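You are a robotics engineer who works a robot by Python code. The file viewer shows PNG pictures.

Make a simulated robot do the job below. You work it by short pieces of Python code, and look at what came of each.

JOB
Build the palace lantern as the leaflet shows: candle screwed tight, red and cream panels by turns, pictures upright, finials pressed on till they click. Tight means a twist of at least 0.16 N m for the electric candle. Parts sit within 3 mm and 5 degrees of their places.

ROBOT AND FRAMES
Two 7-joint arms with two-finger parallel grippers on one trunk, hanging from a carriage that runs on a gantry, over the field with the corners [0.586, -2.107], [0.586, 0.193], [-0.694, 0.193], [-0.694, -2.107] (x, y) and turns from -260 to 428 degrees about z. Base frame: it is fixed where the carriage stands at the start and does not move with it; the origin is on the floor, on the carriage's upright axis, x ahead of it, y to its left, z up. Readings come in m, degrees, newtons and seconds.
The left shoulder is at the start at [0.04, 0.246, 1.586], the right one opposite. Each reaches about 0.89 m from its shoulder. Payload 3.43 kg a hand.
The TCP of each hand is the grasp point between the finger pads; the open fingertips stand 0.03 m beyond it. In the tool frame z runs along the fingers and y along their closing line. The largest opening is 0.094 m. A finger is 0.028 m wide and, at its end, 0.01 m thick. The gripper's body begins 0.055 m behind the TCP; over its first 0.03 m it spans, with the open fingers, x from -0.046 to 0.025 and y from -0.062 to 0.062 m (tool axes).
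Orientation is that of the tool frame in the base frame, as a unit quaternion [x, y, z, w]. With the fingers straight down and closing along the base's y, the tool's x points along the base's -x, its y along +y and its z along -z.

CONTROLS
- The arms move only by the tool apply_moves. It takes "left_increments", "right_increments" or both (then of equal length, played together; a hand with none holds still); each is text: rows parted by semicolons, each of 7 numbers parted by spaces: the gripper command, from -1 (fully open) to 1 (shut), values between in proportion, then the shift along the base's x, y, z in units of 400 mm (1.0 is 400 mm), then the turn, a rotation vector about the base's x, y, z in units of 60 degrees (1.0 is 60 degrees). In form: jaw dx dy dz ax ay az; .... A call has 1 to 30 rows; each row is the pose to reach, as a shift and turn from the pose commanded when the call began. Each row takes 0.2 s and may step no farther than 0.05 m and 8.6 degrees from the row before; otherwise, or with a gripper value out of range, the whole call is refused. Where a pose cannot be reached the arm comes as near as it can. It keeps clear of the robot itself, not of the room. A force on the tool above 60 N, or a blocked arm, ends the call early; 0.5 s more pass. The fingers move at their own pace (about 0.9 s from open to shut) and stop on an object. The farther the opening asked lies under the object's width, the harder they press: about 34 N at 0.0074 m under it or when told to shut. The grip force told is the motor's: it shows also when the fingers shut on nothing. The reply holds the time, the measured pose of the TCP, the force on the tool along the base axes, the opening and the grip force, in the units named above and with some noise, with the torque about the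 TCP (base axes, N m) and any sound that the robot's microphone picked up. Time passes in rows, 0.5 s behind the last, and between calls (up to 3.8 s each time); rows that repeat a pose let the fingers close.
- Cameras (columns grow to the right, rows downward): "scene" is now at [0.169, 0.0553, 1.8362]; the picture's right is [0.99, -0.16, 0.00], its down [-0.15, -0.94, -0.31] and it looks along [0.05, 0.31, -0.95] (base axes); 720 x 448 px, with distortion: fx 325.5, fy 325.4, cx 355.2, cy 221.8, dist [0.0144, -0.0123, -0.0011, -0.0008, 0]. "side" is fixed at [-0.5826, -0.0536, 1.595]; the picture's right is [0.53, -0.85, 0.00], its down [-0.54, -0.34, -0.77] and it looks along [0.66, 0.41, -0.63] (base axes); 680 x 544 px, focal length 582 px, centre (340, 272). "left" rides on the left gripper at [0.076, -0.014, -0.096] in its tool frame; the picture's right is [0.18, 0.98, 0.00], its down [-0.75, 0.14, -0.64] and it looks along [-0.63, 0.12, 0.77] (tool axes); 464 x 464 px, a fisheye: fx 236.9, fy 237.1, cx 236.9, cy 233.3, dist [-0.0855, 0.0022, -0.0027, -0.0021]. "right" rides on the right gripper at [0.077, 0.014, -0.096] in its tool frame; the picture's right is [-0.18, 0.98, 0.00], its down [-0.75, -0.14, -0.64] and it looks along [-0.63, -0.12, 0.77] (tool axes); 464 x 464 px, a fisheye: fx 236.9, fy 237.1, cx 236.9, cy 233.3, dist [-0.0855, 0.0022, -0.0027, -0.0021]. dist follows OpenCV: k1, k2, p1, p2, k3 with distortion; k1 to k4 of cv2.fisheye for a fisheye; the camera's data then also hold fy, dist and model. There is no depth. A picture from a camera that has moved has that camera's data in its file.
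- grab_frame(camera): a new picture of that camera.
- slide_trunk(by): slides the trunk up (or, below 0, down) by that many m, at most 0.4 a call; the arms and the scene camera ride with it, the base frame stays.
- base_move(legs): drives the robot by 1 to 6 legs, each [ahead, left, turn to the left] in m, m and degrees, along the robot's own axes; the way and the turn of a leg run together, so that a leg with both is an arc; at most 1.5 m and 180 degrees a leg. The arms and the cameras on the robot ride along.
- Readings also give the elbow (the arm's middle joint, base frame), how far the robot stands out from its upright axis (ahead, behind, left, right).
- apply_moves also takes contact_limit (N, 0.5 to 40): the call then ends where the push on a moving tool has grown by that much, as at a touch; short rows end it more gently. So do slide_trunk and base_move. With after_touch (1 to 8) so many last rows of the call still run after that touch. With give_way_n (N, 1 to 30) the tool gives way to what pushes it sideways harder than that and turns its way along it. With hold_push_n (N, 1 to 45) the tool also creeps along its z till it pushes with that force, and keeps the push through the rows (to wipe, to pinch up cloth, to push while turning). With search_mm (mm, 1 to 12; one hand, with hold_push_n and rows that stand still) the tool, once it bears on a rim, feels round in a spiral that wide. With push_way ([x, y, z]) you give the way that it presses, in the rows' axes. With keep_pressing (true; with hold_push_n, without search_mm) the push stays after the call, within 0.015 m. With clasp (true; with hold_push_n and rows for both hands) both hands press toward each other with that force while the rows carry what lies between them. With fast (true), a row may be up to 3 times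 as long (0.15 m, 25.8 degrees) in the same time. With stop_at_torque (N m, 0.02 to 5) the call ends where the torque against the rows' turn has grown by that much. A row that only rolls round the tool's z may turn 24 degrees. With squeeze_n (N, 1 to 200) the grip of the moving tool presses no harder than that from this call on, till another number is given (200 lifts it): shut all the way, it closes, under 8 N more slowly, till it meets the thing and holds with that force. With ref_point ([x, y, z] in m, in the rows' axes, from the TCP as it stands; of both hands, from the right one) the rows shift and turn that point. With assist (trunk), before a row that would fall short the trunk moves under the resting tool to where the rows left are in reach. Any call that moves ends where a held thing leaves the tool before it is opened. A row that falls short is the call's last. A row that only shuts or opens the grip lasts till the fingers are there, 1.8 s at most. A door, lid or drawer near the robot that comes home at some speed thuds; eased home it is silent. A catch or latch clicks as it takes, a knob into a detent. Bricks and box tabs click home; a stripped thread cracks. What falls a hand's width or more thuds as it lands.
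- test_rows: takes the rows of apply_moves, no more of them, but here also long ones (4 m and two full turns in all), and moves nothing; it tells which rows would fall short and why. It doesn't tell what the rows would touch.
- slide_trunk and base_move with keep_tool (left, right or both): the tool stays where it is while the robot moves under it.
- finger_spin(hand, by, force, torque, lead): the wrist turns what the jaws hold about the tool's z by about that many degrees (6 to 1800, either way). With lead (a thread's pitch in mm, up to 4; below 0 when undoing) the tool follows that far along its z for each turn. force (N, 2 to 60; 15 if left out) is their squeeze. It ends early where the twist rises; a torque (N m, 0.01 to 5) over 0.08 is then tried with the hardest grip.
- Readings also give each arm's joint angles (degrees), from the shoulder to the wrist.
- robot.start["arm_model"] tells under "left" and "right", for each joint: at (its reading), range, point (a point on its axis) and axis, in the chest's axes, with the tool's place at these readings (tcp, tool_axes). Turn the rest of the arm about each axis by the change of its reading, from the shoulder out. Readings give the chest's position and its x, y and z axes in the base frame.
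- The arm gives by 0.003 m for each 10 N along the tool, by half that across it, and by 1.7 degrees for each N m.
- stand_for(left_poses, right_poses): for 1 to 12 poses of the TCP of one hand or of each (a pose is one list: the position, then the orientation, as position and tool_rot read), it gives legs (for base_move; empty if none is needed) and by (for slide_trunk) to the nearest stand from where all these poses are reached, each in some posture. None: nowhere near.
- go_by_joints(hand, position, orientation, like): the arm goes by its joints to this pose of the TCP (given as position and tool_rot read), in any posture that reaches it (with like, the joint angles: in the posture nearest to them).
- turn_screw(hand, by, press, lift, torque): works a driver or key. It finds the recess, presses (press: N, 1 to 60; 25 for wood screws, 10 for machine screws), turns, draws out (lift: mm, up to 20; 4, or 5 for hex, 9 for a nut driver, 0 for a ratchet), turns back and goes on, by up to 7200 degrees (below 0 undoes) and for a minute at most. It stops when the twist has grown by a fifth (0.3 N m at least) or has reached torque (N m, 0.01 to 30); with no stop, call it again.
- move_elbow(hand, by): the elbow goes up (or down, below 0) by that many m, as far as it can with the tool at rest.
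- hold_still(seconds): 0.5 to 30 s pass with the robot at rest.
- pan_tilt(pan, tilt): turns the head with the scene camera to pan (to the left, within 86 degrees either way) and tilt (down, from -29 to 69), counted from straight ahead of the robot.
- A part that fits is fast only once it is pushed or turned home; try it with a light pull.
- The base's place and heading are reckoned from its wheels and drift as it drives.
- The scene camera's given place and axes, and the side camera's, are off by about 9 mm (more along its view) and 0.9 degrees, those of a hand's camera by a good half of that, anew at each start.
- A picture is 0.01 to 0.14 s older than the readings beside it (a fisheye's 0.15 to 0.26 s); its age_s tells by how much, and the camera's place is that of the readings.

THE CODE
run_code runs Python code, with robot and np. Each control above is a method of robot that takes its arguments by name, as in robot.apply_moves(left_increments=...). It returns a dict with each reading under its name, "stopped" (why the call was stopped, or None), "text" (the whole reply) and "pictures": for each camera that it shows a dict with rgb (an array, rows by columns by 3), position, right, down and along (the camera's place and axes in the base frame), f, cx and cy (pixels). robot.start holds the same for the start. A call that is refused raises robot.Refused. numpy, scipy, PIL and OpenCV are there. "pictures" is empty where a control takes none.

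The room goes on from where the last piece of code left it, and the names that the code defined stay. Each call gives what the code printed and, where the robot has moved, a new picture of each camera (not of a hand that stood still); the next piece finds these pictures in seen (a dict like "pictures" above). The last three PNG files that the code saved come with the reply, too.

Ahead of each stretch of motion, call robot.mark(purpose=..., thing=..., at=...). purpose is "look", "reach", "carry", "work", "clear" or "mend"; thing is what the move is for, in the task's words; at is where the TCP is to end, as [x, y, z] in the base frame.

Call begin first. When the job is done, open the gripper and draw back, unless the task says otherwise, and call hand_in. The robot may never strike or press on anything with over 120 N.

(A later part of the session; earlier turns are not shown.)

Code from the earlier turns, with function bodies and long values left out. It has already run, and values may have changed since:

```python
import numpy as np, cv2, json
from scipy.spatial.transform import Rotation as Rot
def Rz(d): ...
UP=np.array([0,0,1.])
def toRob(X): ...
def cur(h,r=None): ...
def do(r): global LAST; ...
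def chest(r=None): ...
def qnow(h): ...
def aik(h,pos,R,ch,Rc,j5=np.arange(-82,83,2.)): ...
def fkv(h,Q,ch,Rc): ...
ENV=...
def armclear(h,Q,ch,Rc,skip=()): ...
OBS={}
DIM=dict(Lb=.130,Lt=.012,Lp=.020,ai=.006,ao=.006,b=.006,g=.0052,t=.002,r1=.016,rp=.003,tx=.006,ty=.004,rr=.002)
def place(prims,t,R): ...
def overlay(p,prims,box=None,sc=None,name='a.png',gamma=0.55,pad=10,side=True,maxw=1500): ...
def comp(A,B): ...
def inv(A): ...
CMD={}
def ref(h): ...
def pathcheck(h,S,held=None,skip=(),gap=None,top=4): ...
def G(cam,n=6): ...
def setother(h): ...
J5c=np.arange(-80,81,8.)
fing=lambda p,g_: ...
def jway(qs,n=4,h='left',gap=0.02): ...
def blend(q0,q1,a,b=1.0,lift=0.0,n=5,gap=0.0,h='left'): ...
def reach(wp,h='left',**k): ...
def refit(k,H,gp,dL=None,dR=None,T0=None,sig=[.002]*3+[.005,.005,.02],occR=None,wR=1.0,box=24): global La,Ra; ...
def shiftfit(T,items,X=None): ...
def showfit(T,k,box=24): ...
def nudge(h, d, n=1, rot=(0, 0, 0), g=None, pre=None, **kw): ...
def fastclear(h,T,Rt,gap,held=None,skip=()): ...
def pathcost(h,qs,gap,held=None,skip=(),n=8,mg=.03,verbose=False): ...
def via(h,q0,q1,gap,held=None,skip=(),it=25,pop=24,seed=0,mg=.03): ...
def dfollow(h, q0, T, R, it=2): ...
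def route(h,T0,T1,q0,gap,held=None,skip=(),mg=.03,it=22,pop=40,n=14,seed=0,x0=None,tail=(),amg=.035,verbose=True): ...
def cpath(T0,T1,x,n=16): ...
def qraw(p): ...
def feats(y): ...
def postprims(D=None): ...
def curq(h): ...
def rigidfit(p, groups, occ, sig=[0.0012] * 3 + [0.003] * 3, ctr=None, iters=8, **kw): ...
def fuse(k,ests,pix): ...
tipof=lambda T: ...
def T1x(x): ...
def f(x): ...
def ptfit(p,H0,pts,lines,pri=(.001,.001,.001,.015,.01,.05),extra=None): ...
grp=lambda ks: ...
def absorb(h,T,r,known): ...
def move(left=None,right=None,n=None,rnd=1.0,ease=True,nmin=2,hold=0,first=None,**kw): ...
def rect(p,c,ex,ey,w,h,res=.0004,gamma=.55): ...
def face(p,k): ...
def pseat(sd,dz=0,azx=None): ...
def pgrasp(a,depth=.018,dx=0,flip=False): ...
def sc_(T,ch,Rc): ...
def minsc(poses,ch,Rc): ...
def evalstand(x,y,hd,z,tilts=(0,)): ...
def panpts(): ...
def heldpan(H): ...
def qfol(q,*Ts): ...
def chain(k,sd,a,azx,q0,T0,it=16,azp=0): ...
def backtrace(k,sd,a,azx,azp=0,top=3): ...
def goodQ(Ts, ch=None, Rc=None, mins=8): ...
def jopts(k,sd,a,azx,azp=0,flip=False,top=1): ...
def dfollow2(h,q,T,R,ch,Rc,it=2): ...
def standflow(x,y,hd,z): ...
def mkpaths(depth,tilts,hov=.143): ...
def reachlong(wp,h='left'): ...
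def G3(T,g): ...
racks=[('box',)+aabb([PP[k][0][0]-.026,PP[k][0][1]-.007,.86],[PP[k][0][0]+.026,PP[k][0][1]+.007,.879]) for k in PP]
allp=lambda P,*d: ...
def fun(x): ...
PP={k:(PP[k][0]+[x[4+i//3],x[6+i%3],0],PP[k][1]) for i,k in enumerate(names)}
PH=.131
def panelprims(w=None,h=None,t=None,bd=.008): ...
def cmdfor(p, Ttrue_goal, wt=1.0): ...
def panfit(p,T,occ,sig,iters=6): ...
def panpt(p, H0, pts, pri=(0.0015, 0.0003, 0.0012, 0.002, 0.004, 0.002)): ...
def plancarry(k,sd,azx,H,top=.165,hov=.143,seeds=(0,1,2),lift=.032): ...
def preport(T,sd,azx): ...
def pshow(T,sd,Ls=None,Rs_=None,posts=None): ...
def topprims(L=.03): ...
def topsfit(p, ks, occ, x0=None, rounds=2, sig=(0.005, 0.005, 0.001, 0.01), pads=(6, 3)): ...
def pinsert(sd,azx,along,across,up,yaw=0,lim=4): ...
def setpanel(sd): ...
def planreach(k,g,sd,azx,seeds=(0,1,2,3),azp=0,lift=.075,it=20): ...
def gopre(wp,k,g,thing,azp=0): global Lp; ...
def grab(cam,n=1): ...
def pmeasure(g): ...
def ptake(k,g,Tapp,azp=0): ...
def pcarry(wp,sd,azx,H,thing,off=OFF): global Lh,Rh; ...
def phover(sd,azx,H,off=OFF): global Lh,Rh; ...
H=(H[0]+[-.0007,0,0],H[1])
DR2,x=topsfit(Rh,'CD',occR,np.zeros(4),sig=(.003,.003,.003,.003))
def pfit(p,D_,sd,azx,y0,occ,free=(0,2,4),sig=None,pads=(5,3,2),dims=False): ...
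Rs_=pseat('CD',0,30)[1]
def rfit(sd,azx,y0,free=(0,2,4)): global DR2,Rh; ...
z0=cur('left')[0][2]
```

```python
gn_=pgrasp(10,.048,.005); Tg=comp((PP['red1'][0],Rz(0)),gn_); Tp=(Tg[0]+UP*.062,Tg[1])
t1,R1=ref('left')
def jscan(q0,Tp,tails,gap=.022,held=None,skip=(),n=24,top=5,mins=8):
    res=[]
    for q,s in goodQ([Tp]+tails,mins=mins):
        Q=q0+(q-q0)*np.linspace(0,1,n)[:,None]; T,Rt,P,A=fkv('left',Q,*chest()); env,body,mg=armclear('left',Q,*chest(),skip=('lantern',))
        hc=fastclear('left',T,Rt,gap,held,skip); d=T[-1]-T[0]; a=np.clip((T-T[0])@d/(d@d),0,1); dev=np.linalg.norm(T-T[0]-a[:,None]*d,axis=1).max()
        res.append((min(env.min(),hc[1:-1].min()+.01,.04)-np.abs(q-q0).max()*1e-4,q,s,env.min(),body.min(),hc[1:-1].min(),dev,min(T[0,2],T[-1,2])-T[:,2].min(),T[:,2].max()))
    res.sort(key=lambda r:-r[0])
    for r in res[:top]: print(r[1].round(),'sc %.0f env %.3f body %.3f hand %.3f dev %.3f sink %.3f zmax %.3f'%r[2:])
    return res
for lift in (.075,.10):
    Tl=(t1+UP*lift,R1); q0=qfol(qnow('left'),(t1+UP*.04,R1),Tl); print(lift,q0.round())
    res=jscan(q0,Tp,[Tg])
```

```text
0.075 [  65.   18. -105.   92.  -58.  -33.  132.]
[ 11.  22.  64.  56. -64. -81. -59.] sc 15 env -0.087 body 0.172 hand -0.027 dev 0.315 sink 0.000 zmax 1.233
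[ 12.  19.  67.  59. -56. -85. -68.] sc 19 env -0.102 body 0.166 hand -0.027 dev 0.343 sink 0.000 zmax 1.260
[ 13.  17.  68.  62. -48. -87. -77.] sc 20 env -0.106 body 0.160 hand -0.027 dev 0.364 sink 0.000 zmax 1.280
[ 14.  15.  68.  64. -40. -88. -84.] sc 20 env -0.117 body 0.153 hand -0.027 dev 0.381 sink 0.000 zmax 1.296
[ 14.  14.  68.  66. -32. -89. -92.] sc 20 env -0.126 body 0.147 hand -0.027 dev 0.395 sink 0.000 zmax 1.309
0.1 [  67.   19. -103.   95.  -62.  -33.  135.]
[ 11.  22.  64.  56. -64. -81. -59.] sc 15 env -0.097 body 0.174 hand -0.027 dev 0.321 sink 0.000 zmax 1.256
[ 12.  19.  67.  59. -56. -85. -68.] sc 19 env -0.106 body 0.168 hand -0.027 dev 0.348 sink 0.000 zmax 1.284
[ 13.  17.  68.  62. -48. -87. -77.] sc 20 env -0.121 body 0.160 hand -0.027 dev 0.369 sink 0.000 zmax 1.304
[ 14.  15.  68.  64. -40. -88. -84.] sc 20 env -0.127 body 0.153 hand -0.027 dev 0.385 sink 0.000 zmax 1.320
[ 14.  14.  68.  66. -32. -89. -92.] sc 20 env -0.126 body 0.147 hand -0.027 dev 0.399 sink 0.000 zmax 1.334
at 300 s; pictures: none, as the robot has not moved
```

```python
Tl=(t1+UP*.075,R1); q0=qfol(qnow('left'),(t1+UP*.04,R1),Tl); ch,Rc=chest()
Qs=aik('left',*Tl,ch,Rc,J5c); T_,Rt_,P_,A_=fkv('left',Qs,ch,Rc); env,body,mg=armclear('left',Qs,ch,Rc,('lantern',))
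print('now elbow',fkv('left',q0[None],ch,Rc)[2][0,3])
T,R=cpath(Tl,Tp,np.zeros((1,12)),14); T=np.concatenate([T,Tg[0][None,None]],1); R=np.concatenate([R,Tg[1][None,None]],1)
for i in np.argsort(P_[:,3,2]):
    q=Qs[i]
    if q[5]>20 or q[3]<0 or abs(q[6]-50)>140: continue
    Q,err=dfollow('left',q,T,R,3); e2,b2,m2=armclear('left',Q[0],ch,Rc,('lantern',))
    print(q.round(),P_[i,3].round(3),'body %.3f lim %.0f | env %.3f lim %.0f j2 %.0f'%(body[i],mg[i],e2.min(),m2.min(),Q[0,:,1].min()),Q[0,-1].round())
```

```text
now elbow [0.1806 0.3025 1.4538]
[  0.   1. -33.  97.   8. -85.  -0.] [0.104 0.029 1.263] body 0.041 lim 24 | env 0.030 lim 7 j2 -16 [ 12.  20.  61.  50. -31. -75. -89.]
[  0.   2. -32.  97.   0. -85.   7.] [0.102 0.032 1.263] body 0.046 lim 25 | env 0.030 lim 7 j2 -16 [ 11.  21.  60.  48. -37. -73. -83.]
[  0.   0. -34.  97.  16. -84.  -7.] [0.107 0.026 1.263] body 0.035 lim 23 | env 0.030 lim 7 j2 -16 [ 12.  18.  62.  51. -25. -76. -95.]
[  1.   2. -30.  97.  -8. -85.  14.] [0.101 0.036 1.263] body 0.051 lim 25 | env 0.031 lim 8 j2 -15 [ 10.  23.  57.  46. -42. -71. -76.]
[  0.  -0. -35.  96.  24. -84. -14.] [0.112 0.024 1.264] body 0.029 lim 23 | env 0.029 lim 7 j2 -16 [  13.   17.   63.   52.  -19.  -77. -101.]
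[  1.   2. -29.  97. -16. -84.  21.] [0.101 0.04  1.264] body 0.056 lim 25 | env 0.031 lim 9 j2 -14 [  9.  26.  54.  44. -47. -68. -70.]
[  0.  -1. -36.  95.  32. -84. -22.] [0.117 0.021 1.264] body 0.023 lim 22 | env 0.029 lim 7 j2 -16 [  14.   16.   64.   53.  -14.  -78. -107.]
[  2.   3. -28.  96. -24. -84.  28.] [0.102 0.046 1.264] body 0.061 lim 26 | env 0.023 lim 10 j2 -13 [  9.  28.  51.  42. -50. -65. -65.]
[  3.   3. -28.  95. -32. -84.  35.] [0.103 0.052 1.265] body 0.066 lim 26 | env 0.013 lim -2 j2 -11 [  9.  30.  48.  40. -53. -62. -61.]
[  1.  -3. -36.  94.  40. -84. -29.] [0.125 0.018 1.265] body 0.015 lim 20 | env 0.028 lim 7 j2 -16 [  15.   15.   64.   53.   -8.  -78. -112.]
[  4.   3. -27.  94. -40. -84.  43.] [0.106 0.06  1.266] body 0.069 lim 26 | env 0.000 lim -16 j2 -6 [  8.  32.  44.  39. -55. -58. -56.]
[  1.  -4. -36.  93.  48. -83. -37.] [0.134 0.014 1.266] body 0.007 lim 19 | env 0.028 lim 8 j2 -15 [  16.   15.   64.   54.   -3.  -79. -117.]
[  6.   4. -27.  93. -48. -83.  51.] [0.109 0.069 1.268] body 0.072 lim 27 | env -0.025 lim -6 j2 3 [  8.  39.  28.  34. -61. -44. -43.]
[  1.  -7. -36.  92.  56. -82. -46.] [0.146 0.008 1.268] body -0.002 lim 16 | env 0.026 lim 8 j2 -15 [  17.   14.   65.   54.    2.  -79. -123.]
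[  8.   4. -28.  92. -56. -82.  60.] [0.113 0.081 1.27 ] body 0.075 lim 27 | env -0.037 lim 1 j2 6 [  9.  44.  11.  33. -62. -31. -32.]
[  1. -10. -34.  91.  64. -80. -56.] [ 0.161 -0.001  1.272] body -0.011 lim 13 | env 0.022 lim 9 j2 -14 [  17.   14.   65.   54.    7.  -78. -128.]
[ 11.   6. -30.  91. -64. -80.  70.] [0.116 0.099 1.275] body 0.080 lim 20 | env -0.043 lim 5 j2 8 [ 11.  48.  -6.  33. -62. -18. -23.]
[  1. -16. -29.  89.  72. -75. -69.] [ 0.187 -0.021  1.281] body -0.042 lim 7 | env 0.018 lim 9 j2 -14 [  19.   14.   65.   53.   14.  -78. -134.]
[ 16.   9. -36.  89. -72. -75.  83.] [0.119 0.131 1.285] body 0.094 lim 12 | env -0.045 lim 7 j2 14 [ 14.  53. -25.  36. -58.  -5. -11.]
[ 38.  19. -67.  89. -72. -54. 111.] [0.128 0.235 1.349] body 0.152 lim 12 | env -0.043 lim 14 j2 26 [ 28.  62. -72.  46. -40.  16.  17.]
[ 55.  21. -91.  91. -64. -40. 124.] [0.156 0.285 1.412] body 0.177 lim 20 | env -0.045 lim 23 j2 28 [  44.   64. -106.   51.  -24.   24.   36.]
[  67.   18. -108.   92.  -56.  -31.  134.] [0.188 0.305 1.465] body 0.184 lim 28 | env -0.045 lim 14 j2 24 [  56.   62. -132.   53.   -9.   26.   51.]
[  77.   12. -123.   93.  -48.  -24.  143.] [0.223 0.308 1.51 ] body 0.181 lim 24 | env -0.044 lim -12 j2 19 [  62.   58. -151.   54.    4.   27.   64.]
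[  85.    6. -134.   94.  -40.  -19.  151.] [0.257 0.299 1.548] body 0.171 lim 13 | env -0.044 lim -32 j2 12 [  64.   54. -165.   53.   16.   25.   76.]
[  90.   -1. -144.   95.  -32.  -15.  158.] [0.289 0.281 1.579] body 0.157 lim 3 | env -0.046 lim -45 j2 4 [  64.   49. -177.   50.   28.   22.   88.]
at 300 s; pictures: none, as the robot has not moved
```

```python
t1,R1=ref('left')
robot.mark(purpose='clear',thing='red panel',at=[float(v) for v in toRob(t1+UP*.08)])
move([(t1+UP*.08,R1,.02)],first=.018,n=4)
r=do(robot.move_elbow(hand='left',by=-0.22)); CMD.pop('left',None); print(r['left_elbow'])
```

```text
t 302.4 stopped: None
  left [0.4619, 0.2005, 1.0894] F [0.0, -1.0, -0.2] T [-0.01, -0.02, -0.02] gap 0.0228 grip 0.0 q [64.8, 18.6, -104.8, 92.3, -57.9, -33.1, 132.2]
  left joints allow a turn about the tool's z of: [330.0, -220.0] | chest position: [0.2606, -0.1591, 1.6037]
  err mm [-1.2 -0.4 -1.3] deg [-0.08 -0.14 -0.01]
t 304.7 stopped: None
  left [0.4616, 0.1988, 1.0889] F [0.2, -0.6, 0.1] T [0.03, 0.01, 0.02] gap 0.0198 grip 0.1 q [8.0, 3.6, -26.7, 92.1, -58.9, -82.3, 61.0]
  left hand out of reach, approached as far as the arm can: row 1 | chest position: [0.2581, -0.1599, 1.603]
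[0.1137, 0.0792, 1.2716]
at 305 s; pictures: scene, left, side
```

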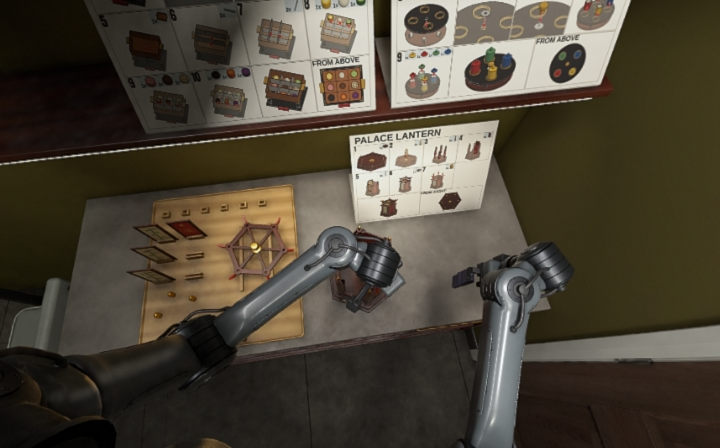

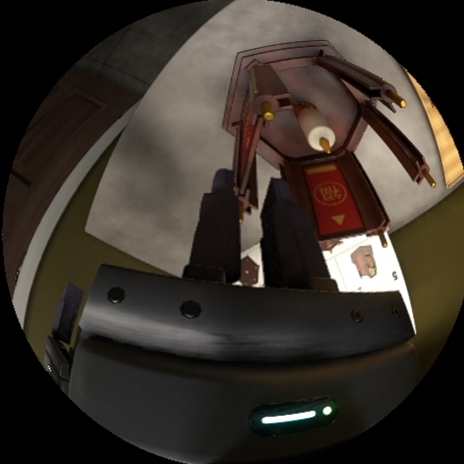

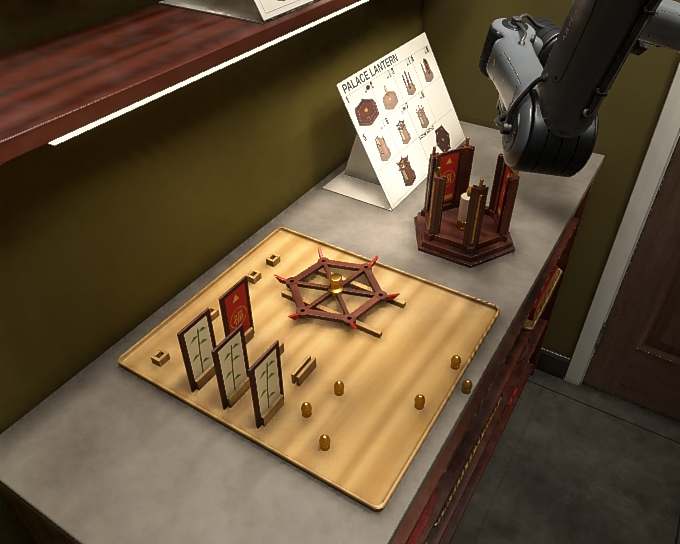

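```python
t1,R1=ref('left'); setother('left')
for a in (10,15):
  gn_=pgrasp(a,.048,.005); Tg=comp((PP['red1'][0],Rz(0)),gn_); Tp=(Tg[0]+UP*.062,Tg[1])
  for s in (0,1):
    rw,bx,Q=route('left',(t1,R1),Tp,qnow('left'),.022,tail=[Tg],it=22,seed=s,mg=.025,amg=.04)
    print(np.array([w[0] for w in rw]).round(3)[1::2].tolist())
print(Q.round())
```

```text
len 0.61 turn 40 dj 115 hand -0.000 env -0.043 body 0.094 lim 11 j2 8 pen 2.50 qend [ 11.  48.  -5.  34. -62. -18. -22.]
[[0.36, 0.278, 1.114], [0.242, 0.335, 1.103], [0.099, 0.39, 1.073], [-0.078, 0.46, 1.041]]
len 0.64 turn 106 dj 185 hand -0.000 env 0.030 body 0.089 lim 10 j2 2 pen 0.74 qend [  9.  26.  53.  44. -47. -67. -69.]
[[0.373, 0.239, 1.119], [0.233, 0.25, 1.106], [0.074, 0.301, 1.073], [-0.078, 0.46, 1.041]]
len 0.65 turn 94 dj 178 hand -0.000 env 0.031 body 0.082 lim 10 j2 0 pen 0.83 qend [ 11.  29.  57.  36. -51. -65. -70.]
[[0.383, 0.243, 1.124], [0.246, 0.257, 1.108], [0.081, 0.307, 1.07], [-0.081, 0.46, 1.041]]
len 0.65 turn 98 dj 184 hand -0.000 env 0.035 body 0.089 lim 14 j2 2 pen 0.69 qend [ 12.  28.  58.  37. -50. -67. -72.]
[[0.363, 0.226, 1.124], [0.226, 0.24, 1.105], [0.071, 0.298, 1.066], [-0.081, 0.46, 1.041]]
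[[  10.   15.  -39.  101.  -50.  -83.   67.]
 [  12.   20.  -45.  106.  -48.  -87.   70.]
 [   9.   23.  -44.  110.  -49.  -92.   70.]
 [   4.   23.  -39.  112.  -51.  -96.   66.]
 [  -2.   22.  -31.  115.  -52.  -99.   58.]
 [  -9.   20.  -22.  116.  -52. -101.   48.]
 [ -15.   18.  -12.  117.  -53. -101.   37.]
 [ -19.   14.   -2.  116.  -54. -100.   25.]
 [ -20.    9.    9.  114.  -55.  -98.   11.]
 [ -19.    5.   21.  110.  -58.  -96.   -3.]
 [ -13.    2.   35.  103.  -61.  -94.  -18.]
 [  -5.    2.   49.   94.  -65.  -92.  -33.]
 [   6.    8.   63.   78.  -68.  -90.  -47.]
 [  13.   23.   70.   52.  -65.  -83.  -62.]
 [  12.   28.   58.   37.  -50.  -67.  -72.]]
at 305 s; pictures: none, as the robot has not moved
```

```python
def planreach2(k,g,sd,azx,seeds=(1,2,3,0),azp=0,it=24,lift=0):
    t1,R1=ref('left'); Tl=(t1+UP*lift,R1); Tg=comp((PP[k][0],Rz(azp)),g); Tp=(Tg[0]+UP*.062,Tg[1]); setother('left')
    for s in seeds:
        rw,bx,Q=route('left',Tl,Tp,qnow('left'),.022,tail=[Tg],it=it,seed=s,mg=.025,amg=.04)
        wp=[(a,b,.022) for a,b,c in rw]; env=armclear('left',Q,*chest(),('lantern',))[0].min()
        if env<.028: continue
        Tl2=(Tg[0]+UP*.032,Tg[1]); Tq=comp(pseat(sd,.165,azx),g); sv=OBS.pop(k)
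        rw2,bx2,Q2=route('left',Tl2,Tq,qfol(Q[-1],Tl2),.005,heldpan(inv(g)),tail=[comp(pseat(sd,dz,azx),g) for dz in(.14,.07,0)],it=16,skip=tuple(n for n in OBS if n.startswith('rack')),mg=.022,seed=s); OBS[k]=sv
        ok,t=reachlong(wp+[G3(Tg,0),G3(Tl2,0)]+rw2+[G3(comp(pseat(sd,-.003,azx),g),0)]); S,n,ok2,t2=reach(wp); print(n,ok,ok2,t[:150],t2[:150])
        if ok and ok2: break
    pathcheck('left',S,gap=.022,top=4); print(np.array([w[0] for w in wp]).round(3)); print(Q[1::3].round()); print(Q2[1::2].round()); return wp,Q
gn_=pgrasp(15,.048,.005)
wp,Qp=planreach2('red1',gn_,'EF',90)
```

```text
len 0.65 turn 98 dj 184 hand -0.000 env 0.035 body 0.089 lim 14 j2 2 pen 0.69 qend [ 12.  28.  58.  37. -50. -67. -72.]
len 0.51 turn 96 dj 164 hand +0.000 env 0.045 body 0.093 lim 12 j2 4 pen 0.00 qend [ -1.  14. -36.  92.  16. -77.  56.]
17 True True every row is in reach every row is in reach
[(('tip', 'red1'), (0.0151, 14)), (('tip', 'pinD'), (0.0285, 0)), (('tip', 'pinC'), (0.0341, 0)), (('tip', 'panCD'), (0.0351, 0))]
[[ 0.419  0.218  1.116]
 [ 0.363  0.226  1.124]
 [ 0.298  0.231  1.119]
 [ 0.226  0.24   1.105]
 [ 0.149  0.26   1.086]
 [ 0.071  0.298  1.066]
 [-0.007  0.363  1.05 ]
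 [-0.081  0.46   1.041]]
[[  12.   20.  -45.  106.  -48.  -87.   70.]
 [  -2.   22.  -31.  115.  -52.  -99.   58.]
 [ -19.   14.   -2.  116.  -54. -100.   25.]
 [ -13.    2.   35.  103.  -61.  -94.  -18.]
 [  13.   23.   70.   52.  -65.  -83.  -62.]]
[[   6.   13.   54.   69.  -51.  -75.  -48.]
 [  -2.    5.   41.   87.  -37.  -77.  -35.]
 [ -10.    4.   24.  100.  -21.  -80.  -19.]
 [ -15.   11.    5.  110.   -5.  -84.   -1.]
 [ -13.   20.  -13.  116.    7.  -91.   20.]
 [  -5.   23.  -28.  118.   13.  -99.   41.]
 [   3.   20.  -37.  117.   17. -103.   57.]
 [  -1.   18.  -37.  104.   17.  -88.   56.]]
at 305 s; pictures: scene, side
```

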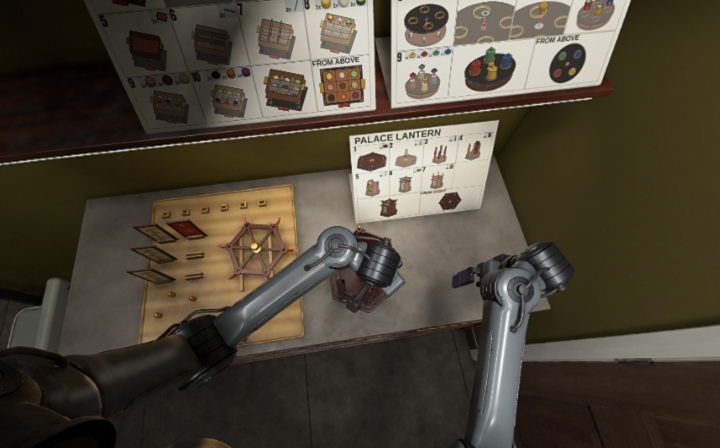

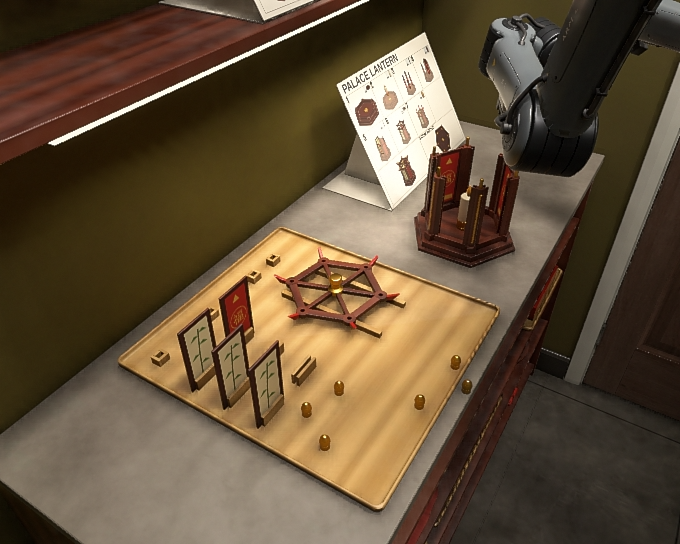

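```python
def safego(wp,isplit,Tg,mn=.024):
    move(wp[:isplit]); rest=wp[isplit:]
    T=np.array([w[0] for w in rest]+[Tg[0]])[None]; R=np.array([w[1] for w in rest]+[Tg[1]])[None]
    Q,err=dfollow('left',qnow('left'),T,R,4); env,body,lim=armclear('left',Q[0],*chest(),('lantern',)); print('rest env',env.round(3),'lim',lim.round(),Q[0,-1].round())
    return env.min()>mn
def lookrack(k):
    global Lp
    Lp=G('left',8)
    others=sum([place(panelprims(),*PP[j]) for j in PP if j!=k and j in OBS],[])
    D_=rigidfit(Lp,[place(panelprims(),*PP[j]) for j in PP if j in OBS and np.linalg.norm(PP[j][0]-PP[k][0])<.1],racks+fing(Lp,.022),sig=[.003,.003,.002,.002,.002,.002],ctr=PP[k][0]+UP*.1,pad=5,grow=2,iters=8,ss=3)
    T=comp(D_,PP[k]); D2=rigidfit(Lp,[place(panelprims(),*T)],racks+others+fing(Lp,.022),sig=[.001,.001,.0005,.006,.002,.004],ctr=T[0]+UP*.1,pad=3,grow=2,iters=6); T=comp(D2,T)
    print('top middle apparent - model',((T[0]+T[1][:,2]*PH-PP[k][0]-UP*PH)*1000).round(2))
    overlay(Lp,place(panelprims(),*T),name='a.png',box=(220,60,300,220),sc=6.5); return T
Tg=comp((PP['red1'][0],Rz(0)),gn_)
robot.mark(purpose='reach',thing='red panel',at=[float(v) for v in toRob(Tg[0])])
if safego(wp,6,Tg):
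    move(wp[6:]); Tapp=lookrack('red1')
```

```text
t 307.4 stopped: None
  left [0.0676, 0.2981, 1.0656] F [0.0, 0.3, 0.2] T [-0.03, 0.03, 0.01] gap 0.0215 grip 0.1 q [-16.1, 3.6, 28.4, 106.8, -61.2, -95.0, -8.3]
  left joints allow a turn about the tool's z of: [170.0, -270.0] | chest position: [0.2582, -0.1597, 1.6026]
  err mm [-1.3  1.5 -0.1] deg [ 0.51 -0.03  0.08]
rest env [0.047 0.034 0.065] lim [17. 21. 35.] [ 12.  28.  59.  37. -49. -67. -73.]
t 309.3 stopped: None
  left [-0.0818, 0.4589, 1.0414] F [0.8, -0.3, 0.6] T [0.01, 0.03, -0.01] gap 0.0215 grip 0.0 q [13.8, 23.4, 69.7, 51.5, -65.6, -82.6, -61.9]
  left joints allow a turn about the tool's z of: [180.0, -360.0] | chest position: [0.2582, -0.1597, 1.6025]
  err mm [1.3 1.3 0.1] deg [0.2  0.07 0.16]
rigid [ 3.56  2.81 -1.67] [0.43 0.45 0.88] sd [0.39 0.09 0.42] rms 0.078
rigid [-0.54  2.1   0.08] [-0.14 -0.   -0.14] sd [0.53 0.13 0.45] rms 0.050
top middle apparent - model [ 3.26  4.75 -1.59]
at 309 s; pictures: scene, left, side, a.png
```

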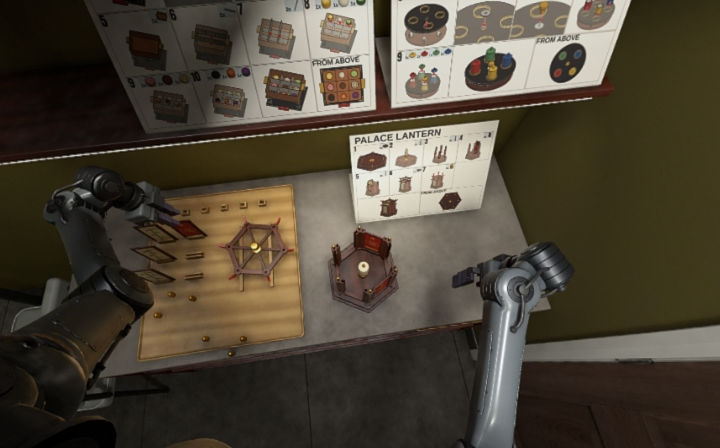

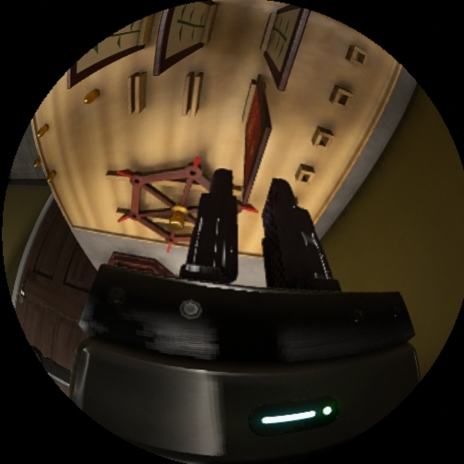

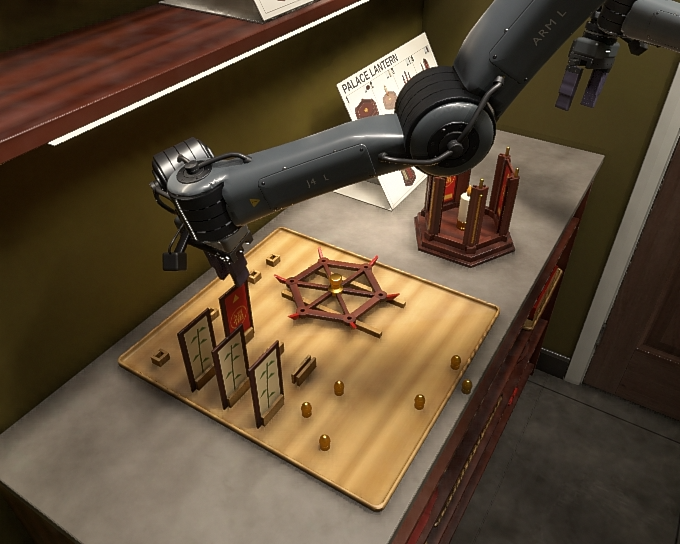

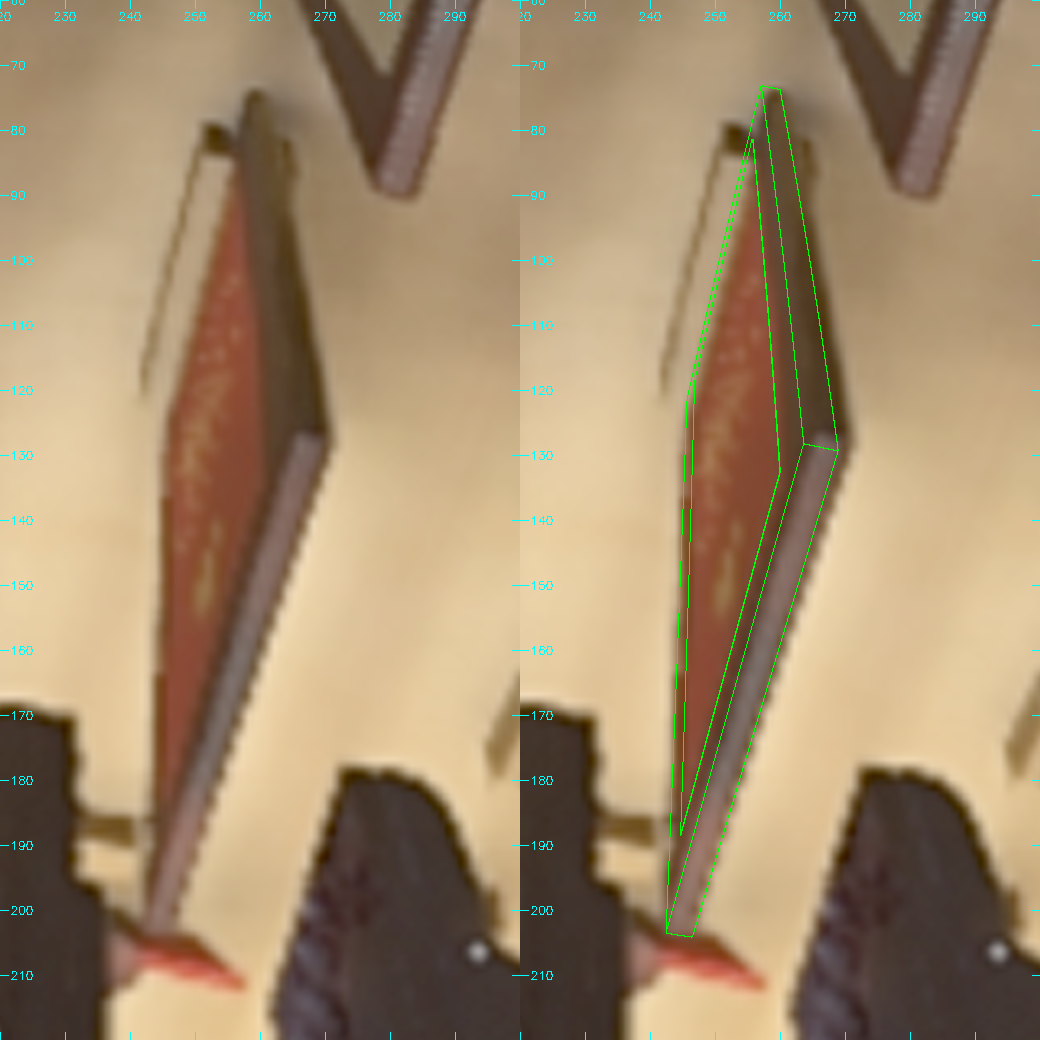

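```python
def refine(T,k):
    others=sum([place(panelprims(),*PP[j]) for j in PP if j!=k and j in OBS],[])
    for pad in(3,3):
        D2=rigidfit(Lp,[place(panelprims(),*T)],racks+others+fing(Lp,.022),sig=[.001,.001,.0005,.006,.002,.004],ctr=T[0]+UP*.1,pad=pad,grow=2,iters=6); T=comp(D2,T)
    print('top middle apparent - model',((T[0]+T[1][:,2]*PH-PP[k][0]-UP*PH)*1000).round(2),np.degrees(Rot.from_matrix(T[1]).as_rotvec()).round(2)); return T
Tapp=refine(Tapp,'red1'); overlay(Lp,place(panelprims(),*Tapp),name='b.png',box=(220,60,300,220),sc=6.5)
H,Lg=ptake('red1',gn_,Tapp); print(H,inv(gn_))
```

```text
rigid [-0.69  0.41  0.16] [-0.22 -0.02 -0.87] sd [0.37 0.1  0.42] rms 0.045
rigid [-0.68 -0.02  0.37] [ 0.09 -0.03 -0.36] sd [0.29 0.09 0.4 ] rms 0.041
top middle apparent - model [ 1.85  5.19 -1.06] [ 0.17  0.39 -0.49]
t 311.2 stopped: None
  left [-0.0805, 0.4627, 0.9784] F [-0.6, 0.5, -0.9] T [0.02, 0.01, -0.01] gap 0.0157 grip 0.0 q [12.4, 28.8, 57.0, 35.9, -48.3, -66.7, -72.9]
  left joints allow a turn about the tool's z of: [230.0, -360.0] | chest position: [0.2582, -0.1597, 1.6025]
  err mm [1.3 0.3 0.2] deg [-0.13  0.3  -0.  ]
t 312.7 stopped: None
  left [-0.0798, 0.462, 0.9804] F [0.1, -1.7, 1.0] T [-0.14, 0.03, -0.05] gap 0.0076 grip 28.0 q [12.0, 28.3, 57.3, 36.8, -48.7, -66.7, -72.2]
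  left joints allow a turn about the tool's z of: [230.0, -360.0] | chest position: [0.2581, -0.1598, 1.6025]
rigid [-2.67 -0.22 -0.16] [-0.25 -0.21 -0.04] sd [0.36 0.14 0.58] rms 0.034
(array([ 0.0287, -0.0007,  0.112 ]), array([[-0.9669,  0.0004, -0.2553],
       [-0.0008,  1.    ,  0.0044],
       [ 0.2553,  0.0044, -0.9669]])) (array([0.0272, 0.    , 0.1124]), array([[-0.9659,  0.    , -0.2588],
       [ 0.    ,  1.    ,  0.    ],
       [ 0.2588,  0.    , -0.9659]]))
at 313 s; pictures: scene, left, side, b.png, a.png
```

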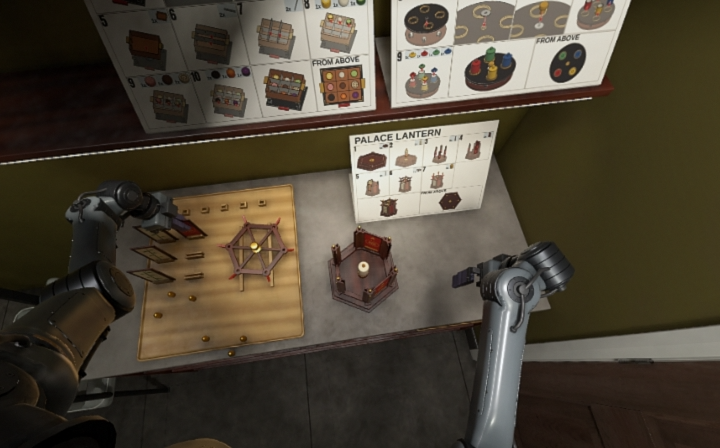

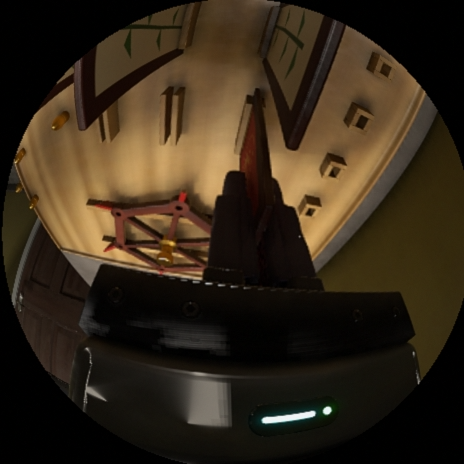

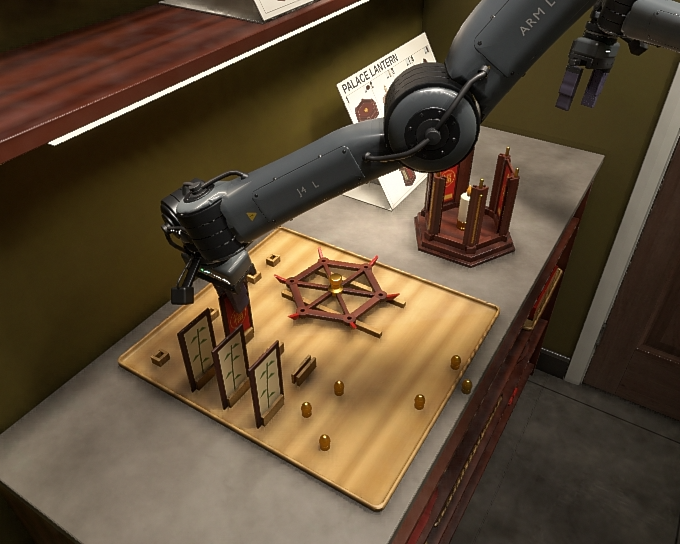

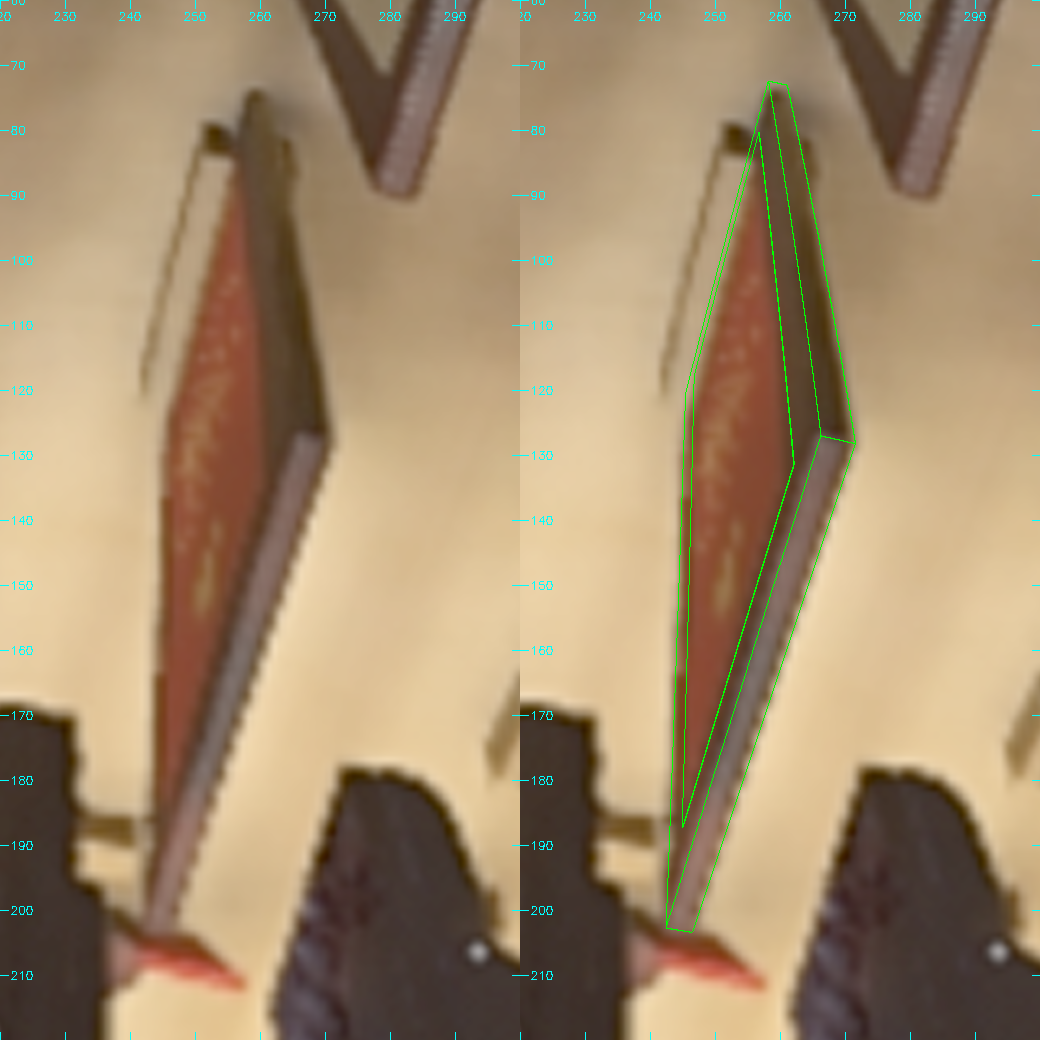

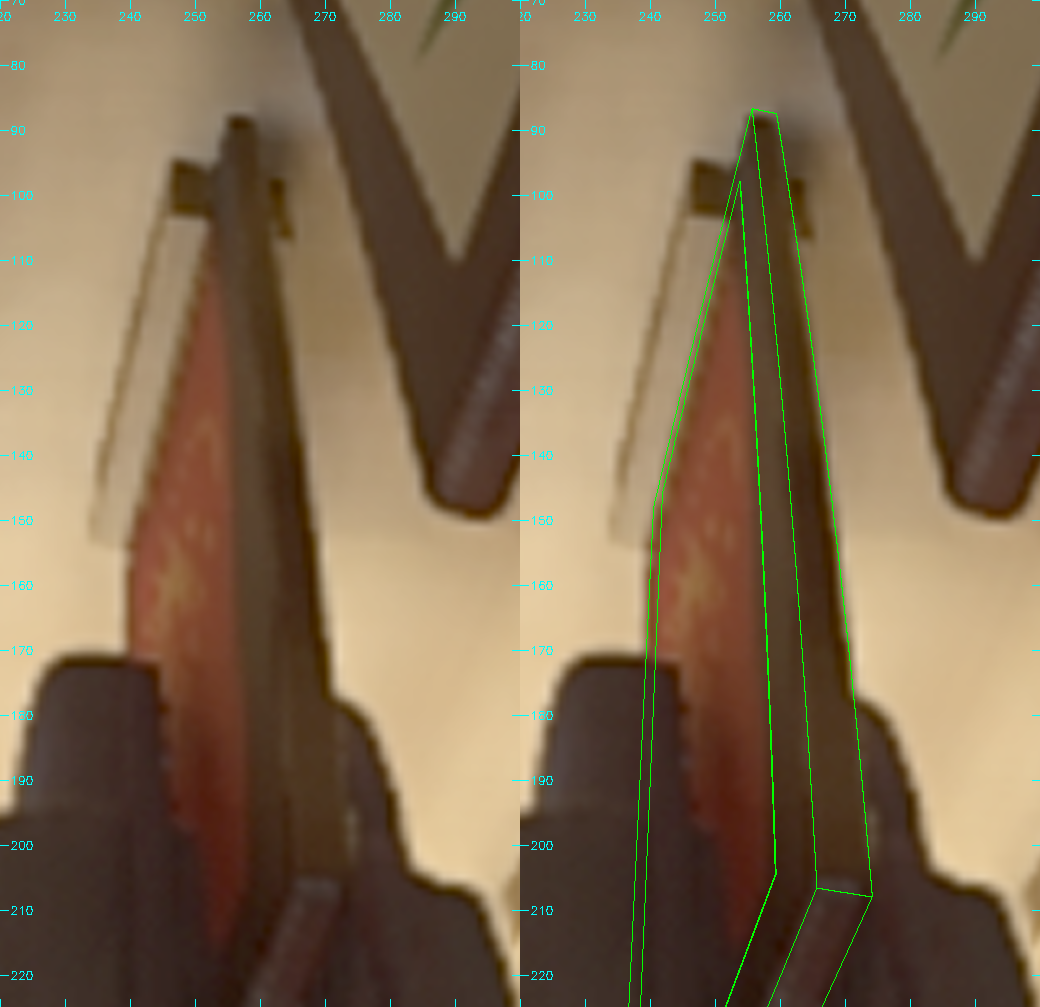

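```python
H=(H[0]+[-.0007,0,0],H[1])
wp=plancarry('red1','EF',90,H,top=.162,hov=.140)
Q,err=dfollow('left',qnow('left'),np.array([w[0] for w in wp])[None],np.array([w[1] for w in wp])[None],4); print(Q[0].round()); print(armclear('left',Q[0],*chest(),('lantern',)))
```

```text
len 0.51 turn 95 dj 155 hand +0.000 env 0.040 body 0.091 lim 12 j2 3 pen 0.00 qend [ -1.  15. -36.  92.  11. -78.  61.]
17 True True every row is in reach every row is in reach
[(('held', 'pinE'), (0.0045, 16)), (('held', 'pinF'), (0.0045, 16)), (('held', 'postE'), (0.01, 16)), (('held', 'postF'), (0.01, 16)), (('held', 'tray'), (0.0236, 0))]
[[-0.079  0.465  1.002]
 [-0.079  0.465  1.01 ]
 [-0.031  0.461  1.018]
 [ 0.013  0.451  1.026]
 [ 0.056  0.434  1.035]
 [ 0.1    0.411  1.048]
 [ 0.149  0.382  1.067]
 [ 0.205  0.347  1.093]
 [ 0.272  0.307  1.128]
 [ 0.352  0.261  1.175]
 [ 0.352  0.261  1.153]]
[[  12.   27.   61.   42.  -55.  -71.  -68.]
 [  12.   27.   62.   44.  -57.  -73.  -66.]
 [   9.   16.   58.   62.  -53.  -77.  -48.]
 [   5.    9.   50.   75.  -43.  -79.  -35.]
 [   1.    5.   40.   85.  -32.  -81.  -23.]
 [  -4.    3.   29.   93.  -21.  -84.  -11.]
 [  -8.    5.   17.  100.  -10.  -87.    3.]
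 [ -11.    9.    2.  107.   -1.  -92.   18.]
 [  -8.   14.  -14.  113.    6.  -97.   37.]
 [   2.   19.  -34.  117.   10. -103.   60.]
 [   1.   19.  -34.  114.   10. -100.   60.]]
(array([0.0479, 0.0434, 0.0472, 0.0517, 0.0428, 0.0396, 0.0466, 0.0688, 0.1087, 0.1614, 0.1613]), array([0.2002, 0.1983, 0.1545, 0.1221, 0.1019, 0.0924, 0.0932, 0.1047, 0.1239, 0.1155, 0.1139]), array([29.2807, 27.0918, 30.9338, 31.6075, 27.6329, 26.3529, 27.5925, 23.4423, 18.1075, 11.8828, 15.3997]))
at 313 s; pictures: scene, side
```

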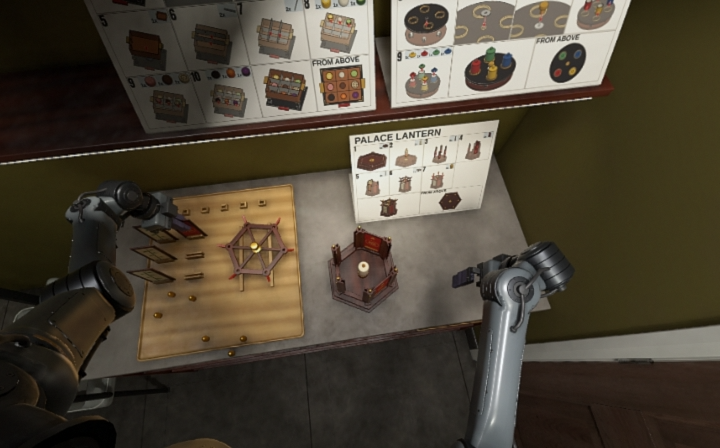

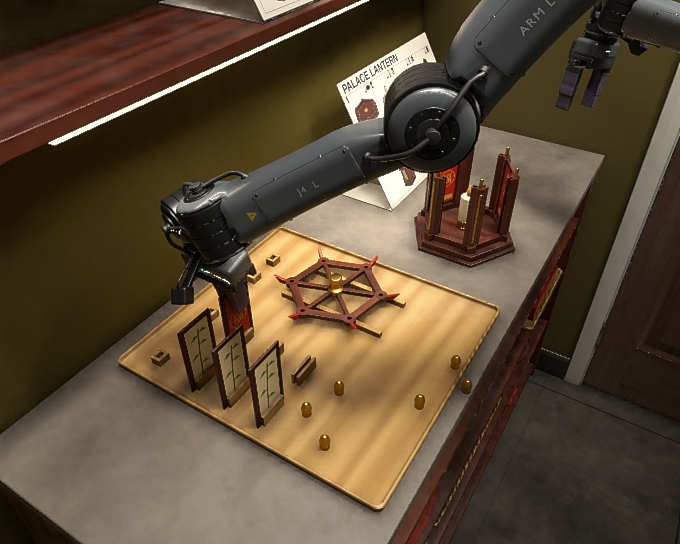

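```python
def both(sd,azx,H,e):
    # right camera: along / up / lean, given across and yaw from the left one
    global DR2
    y0=np.r_[e[0],Rot.from_matrix(e[1]).as_rotvec(),-.0005,0,.0003]
    DR2=(np.array([-.001,.0018,.001]),np.eye(3))
    return rfit(sd,azx,y0)
e=pcarry(wp,'EF',90,H,'red panel')
y=both('EF',90,H,e)
```

```text
t 317.2 stopped: None
  left [0.3522, 0.263, 1.1532] F [0.0, -0.7, 0.2] T [-0.03, -0.04, 0.02] gap 0.0076 grip 27.7 q [0.7, 18.0, -33.1, 114.2, 9.7, -99.7, 60.1]
  left joints allow a turn about the tool's z of: [270.0, -150.0] | chest position: [0.2582, -0.1597, 1.6025]
  err mm [1.1 0.  0.6] deg [-0.09 -0.08  0.04]
corners mm (along,across,up): near [ 2.81 -2.31  9.88] far [ 2.81 -2.26  9.78] rot [-0.08  0.09  0.04]
left EF shift [ 1.18  2.67 -1.11] yaw -0.16 sd [0.13 0.24 0.47] rms 0.037
corners mm (along,across,up): near [ 0.16 -1.21 11.  ] far [ 0.16 -0.97 10.89] rot [-0.08  0.09  0.2 ]
right EF shift [ 0.76  2.89 -0.46] yaw 0.03 sd [0.95 0.74 0.82] rms 0.077
right pos [-1.54 -1.09 10.15] rot [-0.08  0.42  0.2 ] dims [-0.5  0.   0.3] rms 0.061
at 317 s; pictures: scene, left, side, a.png, b.png
```

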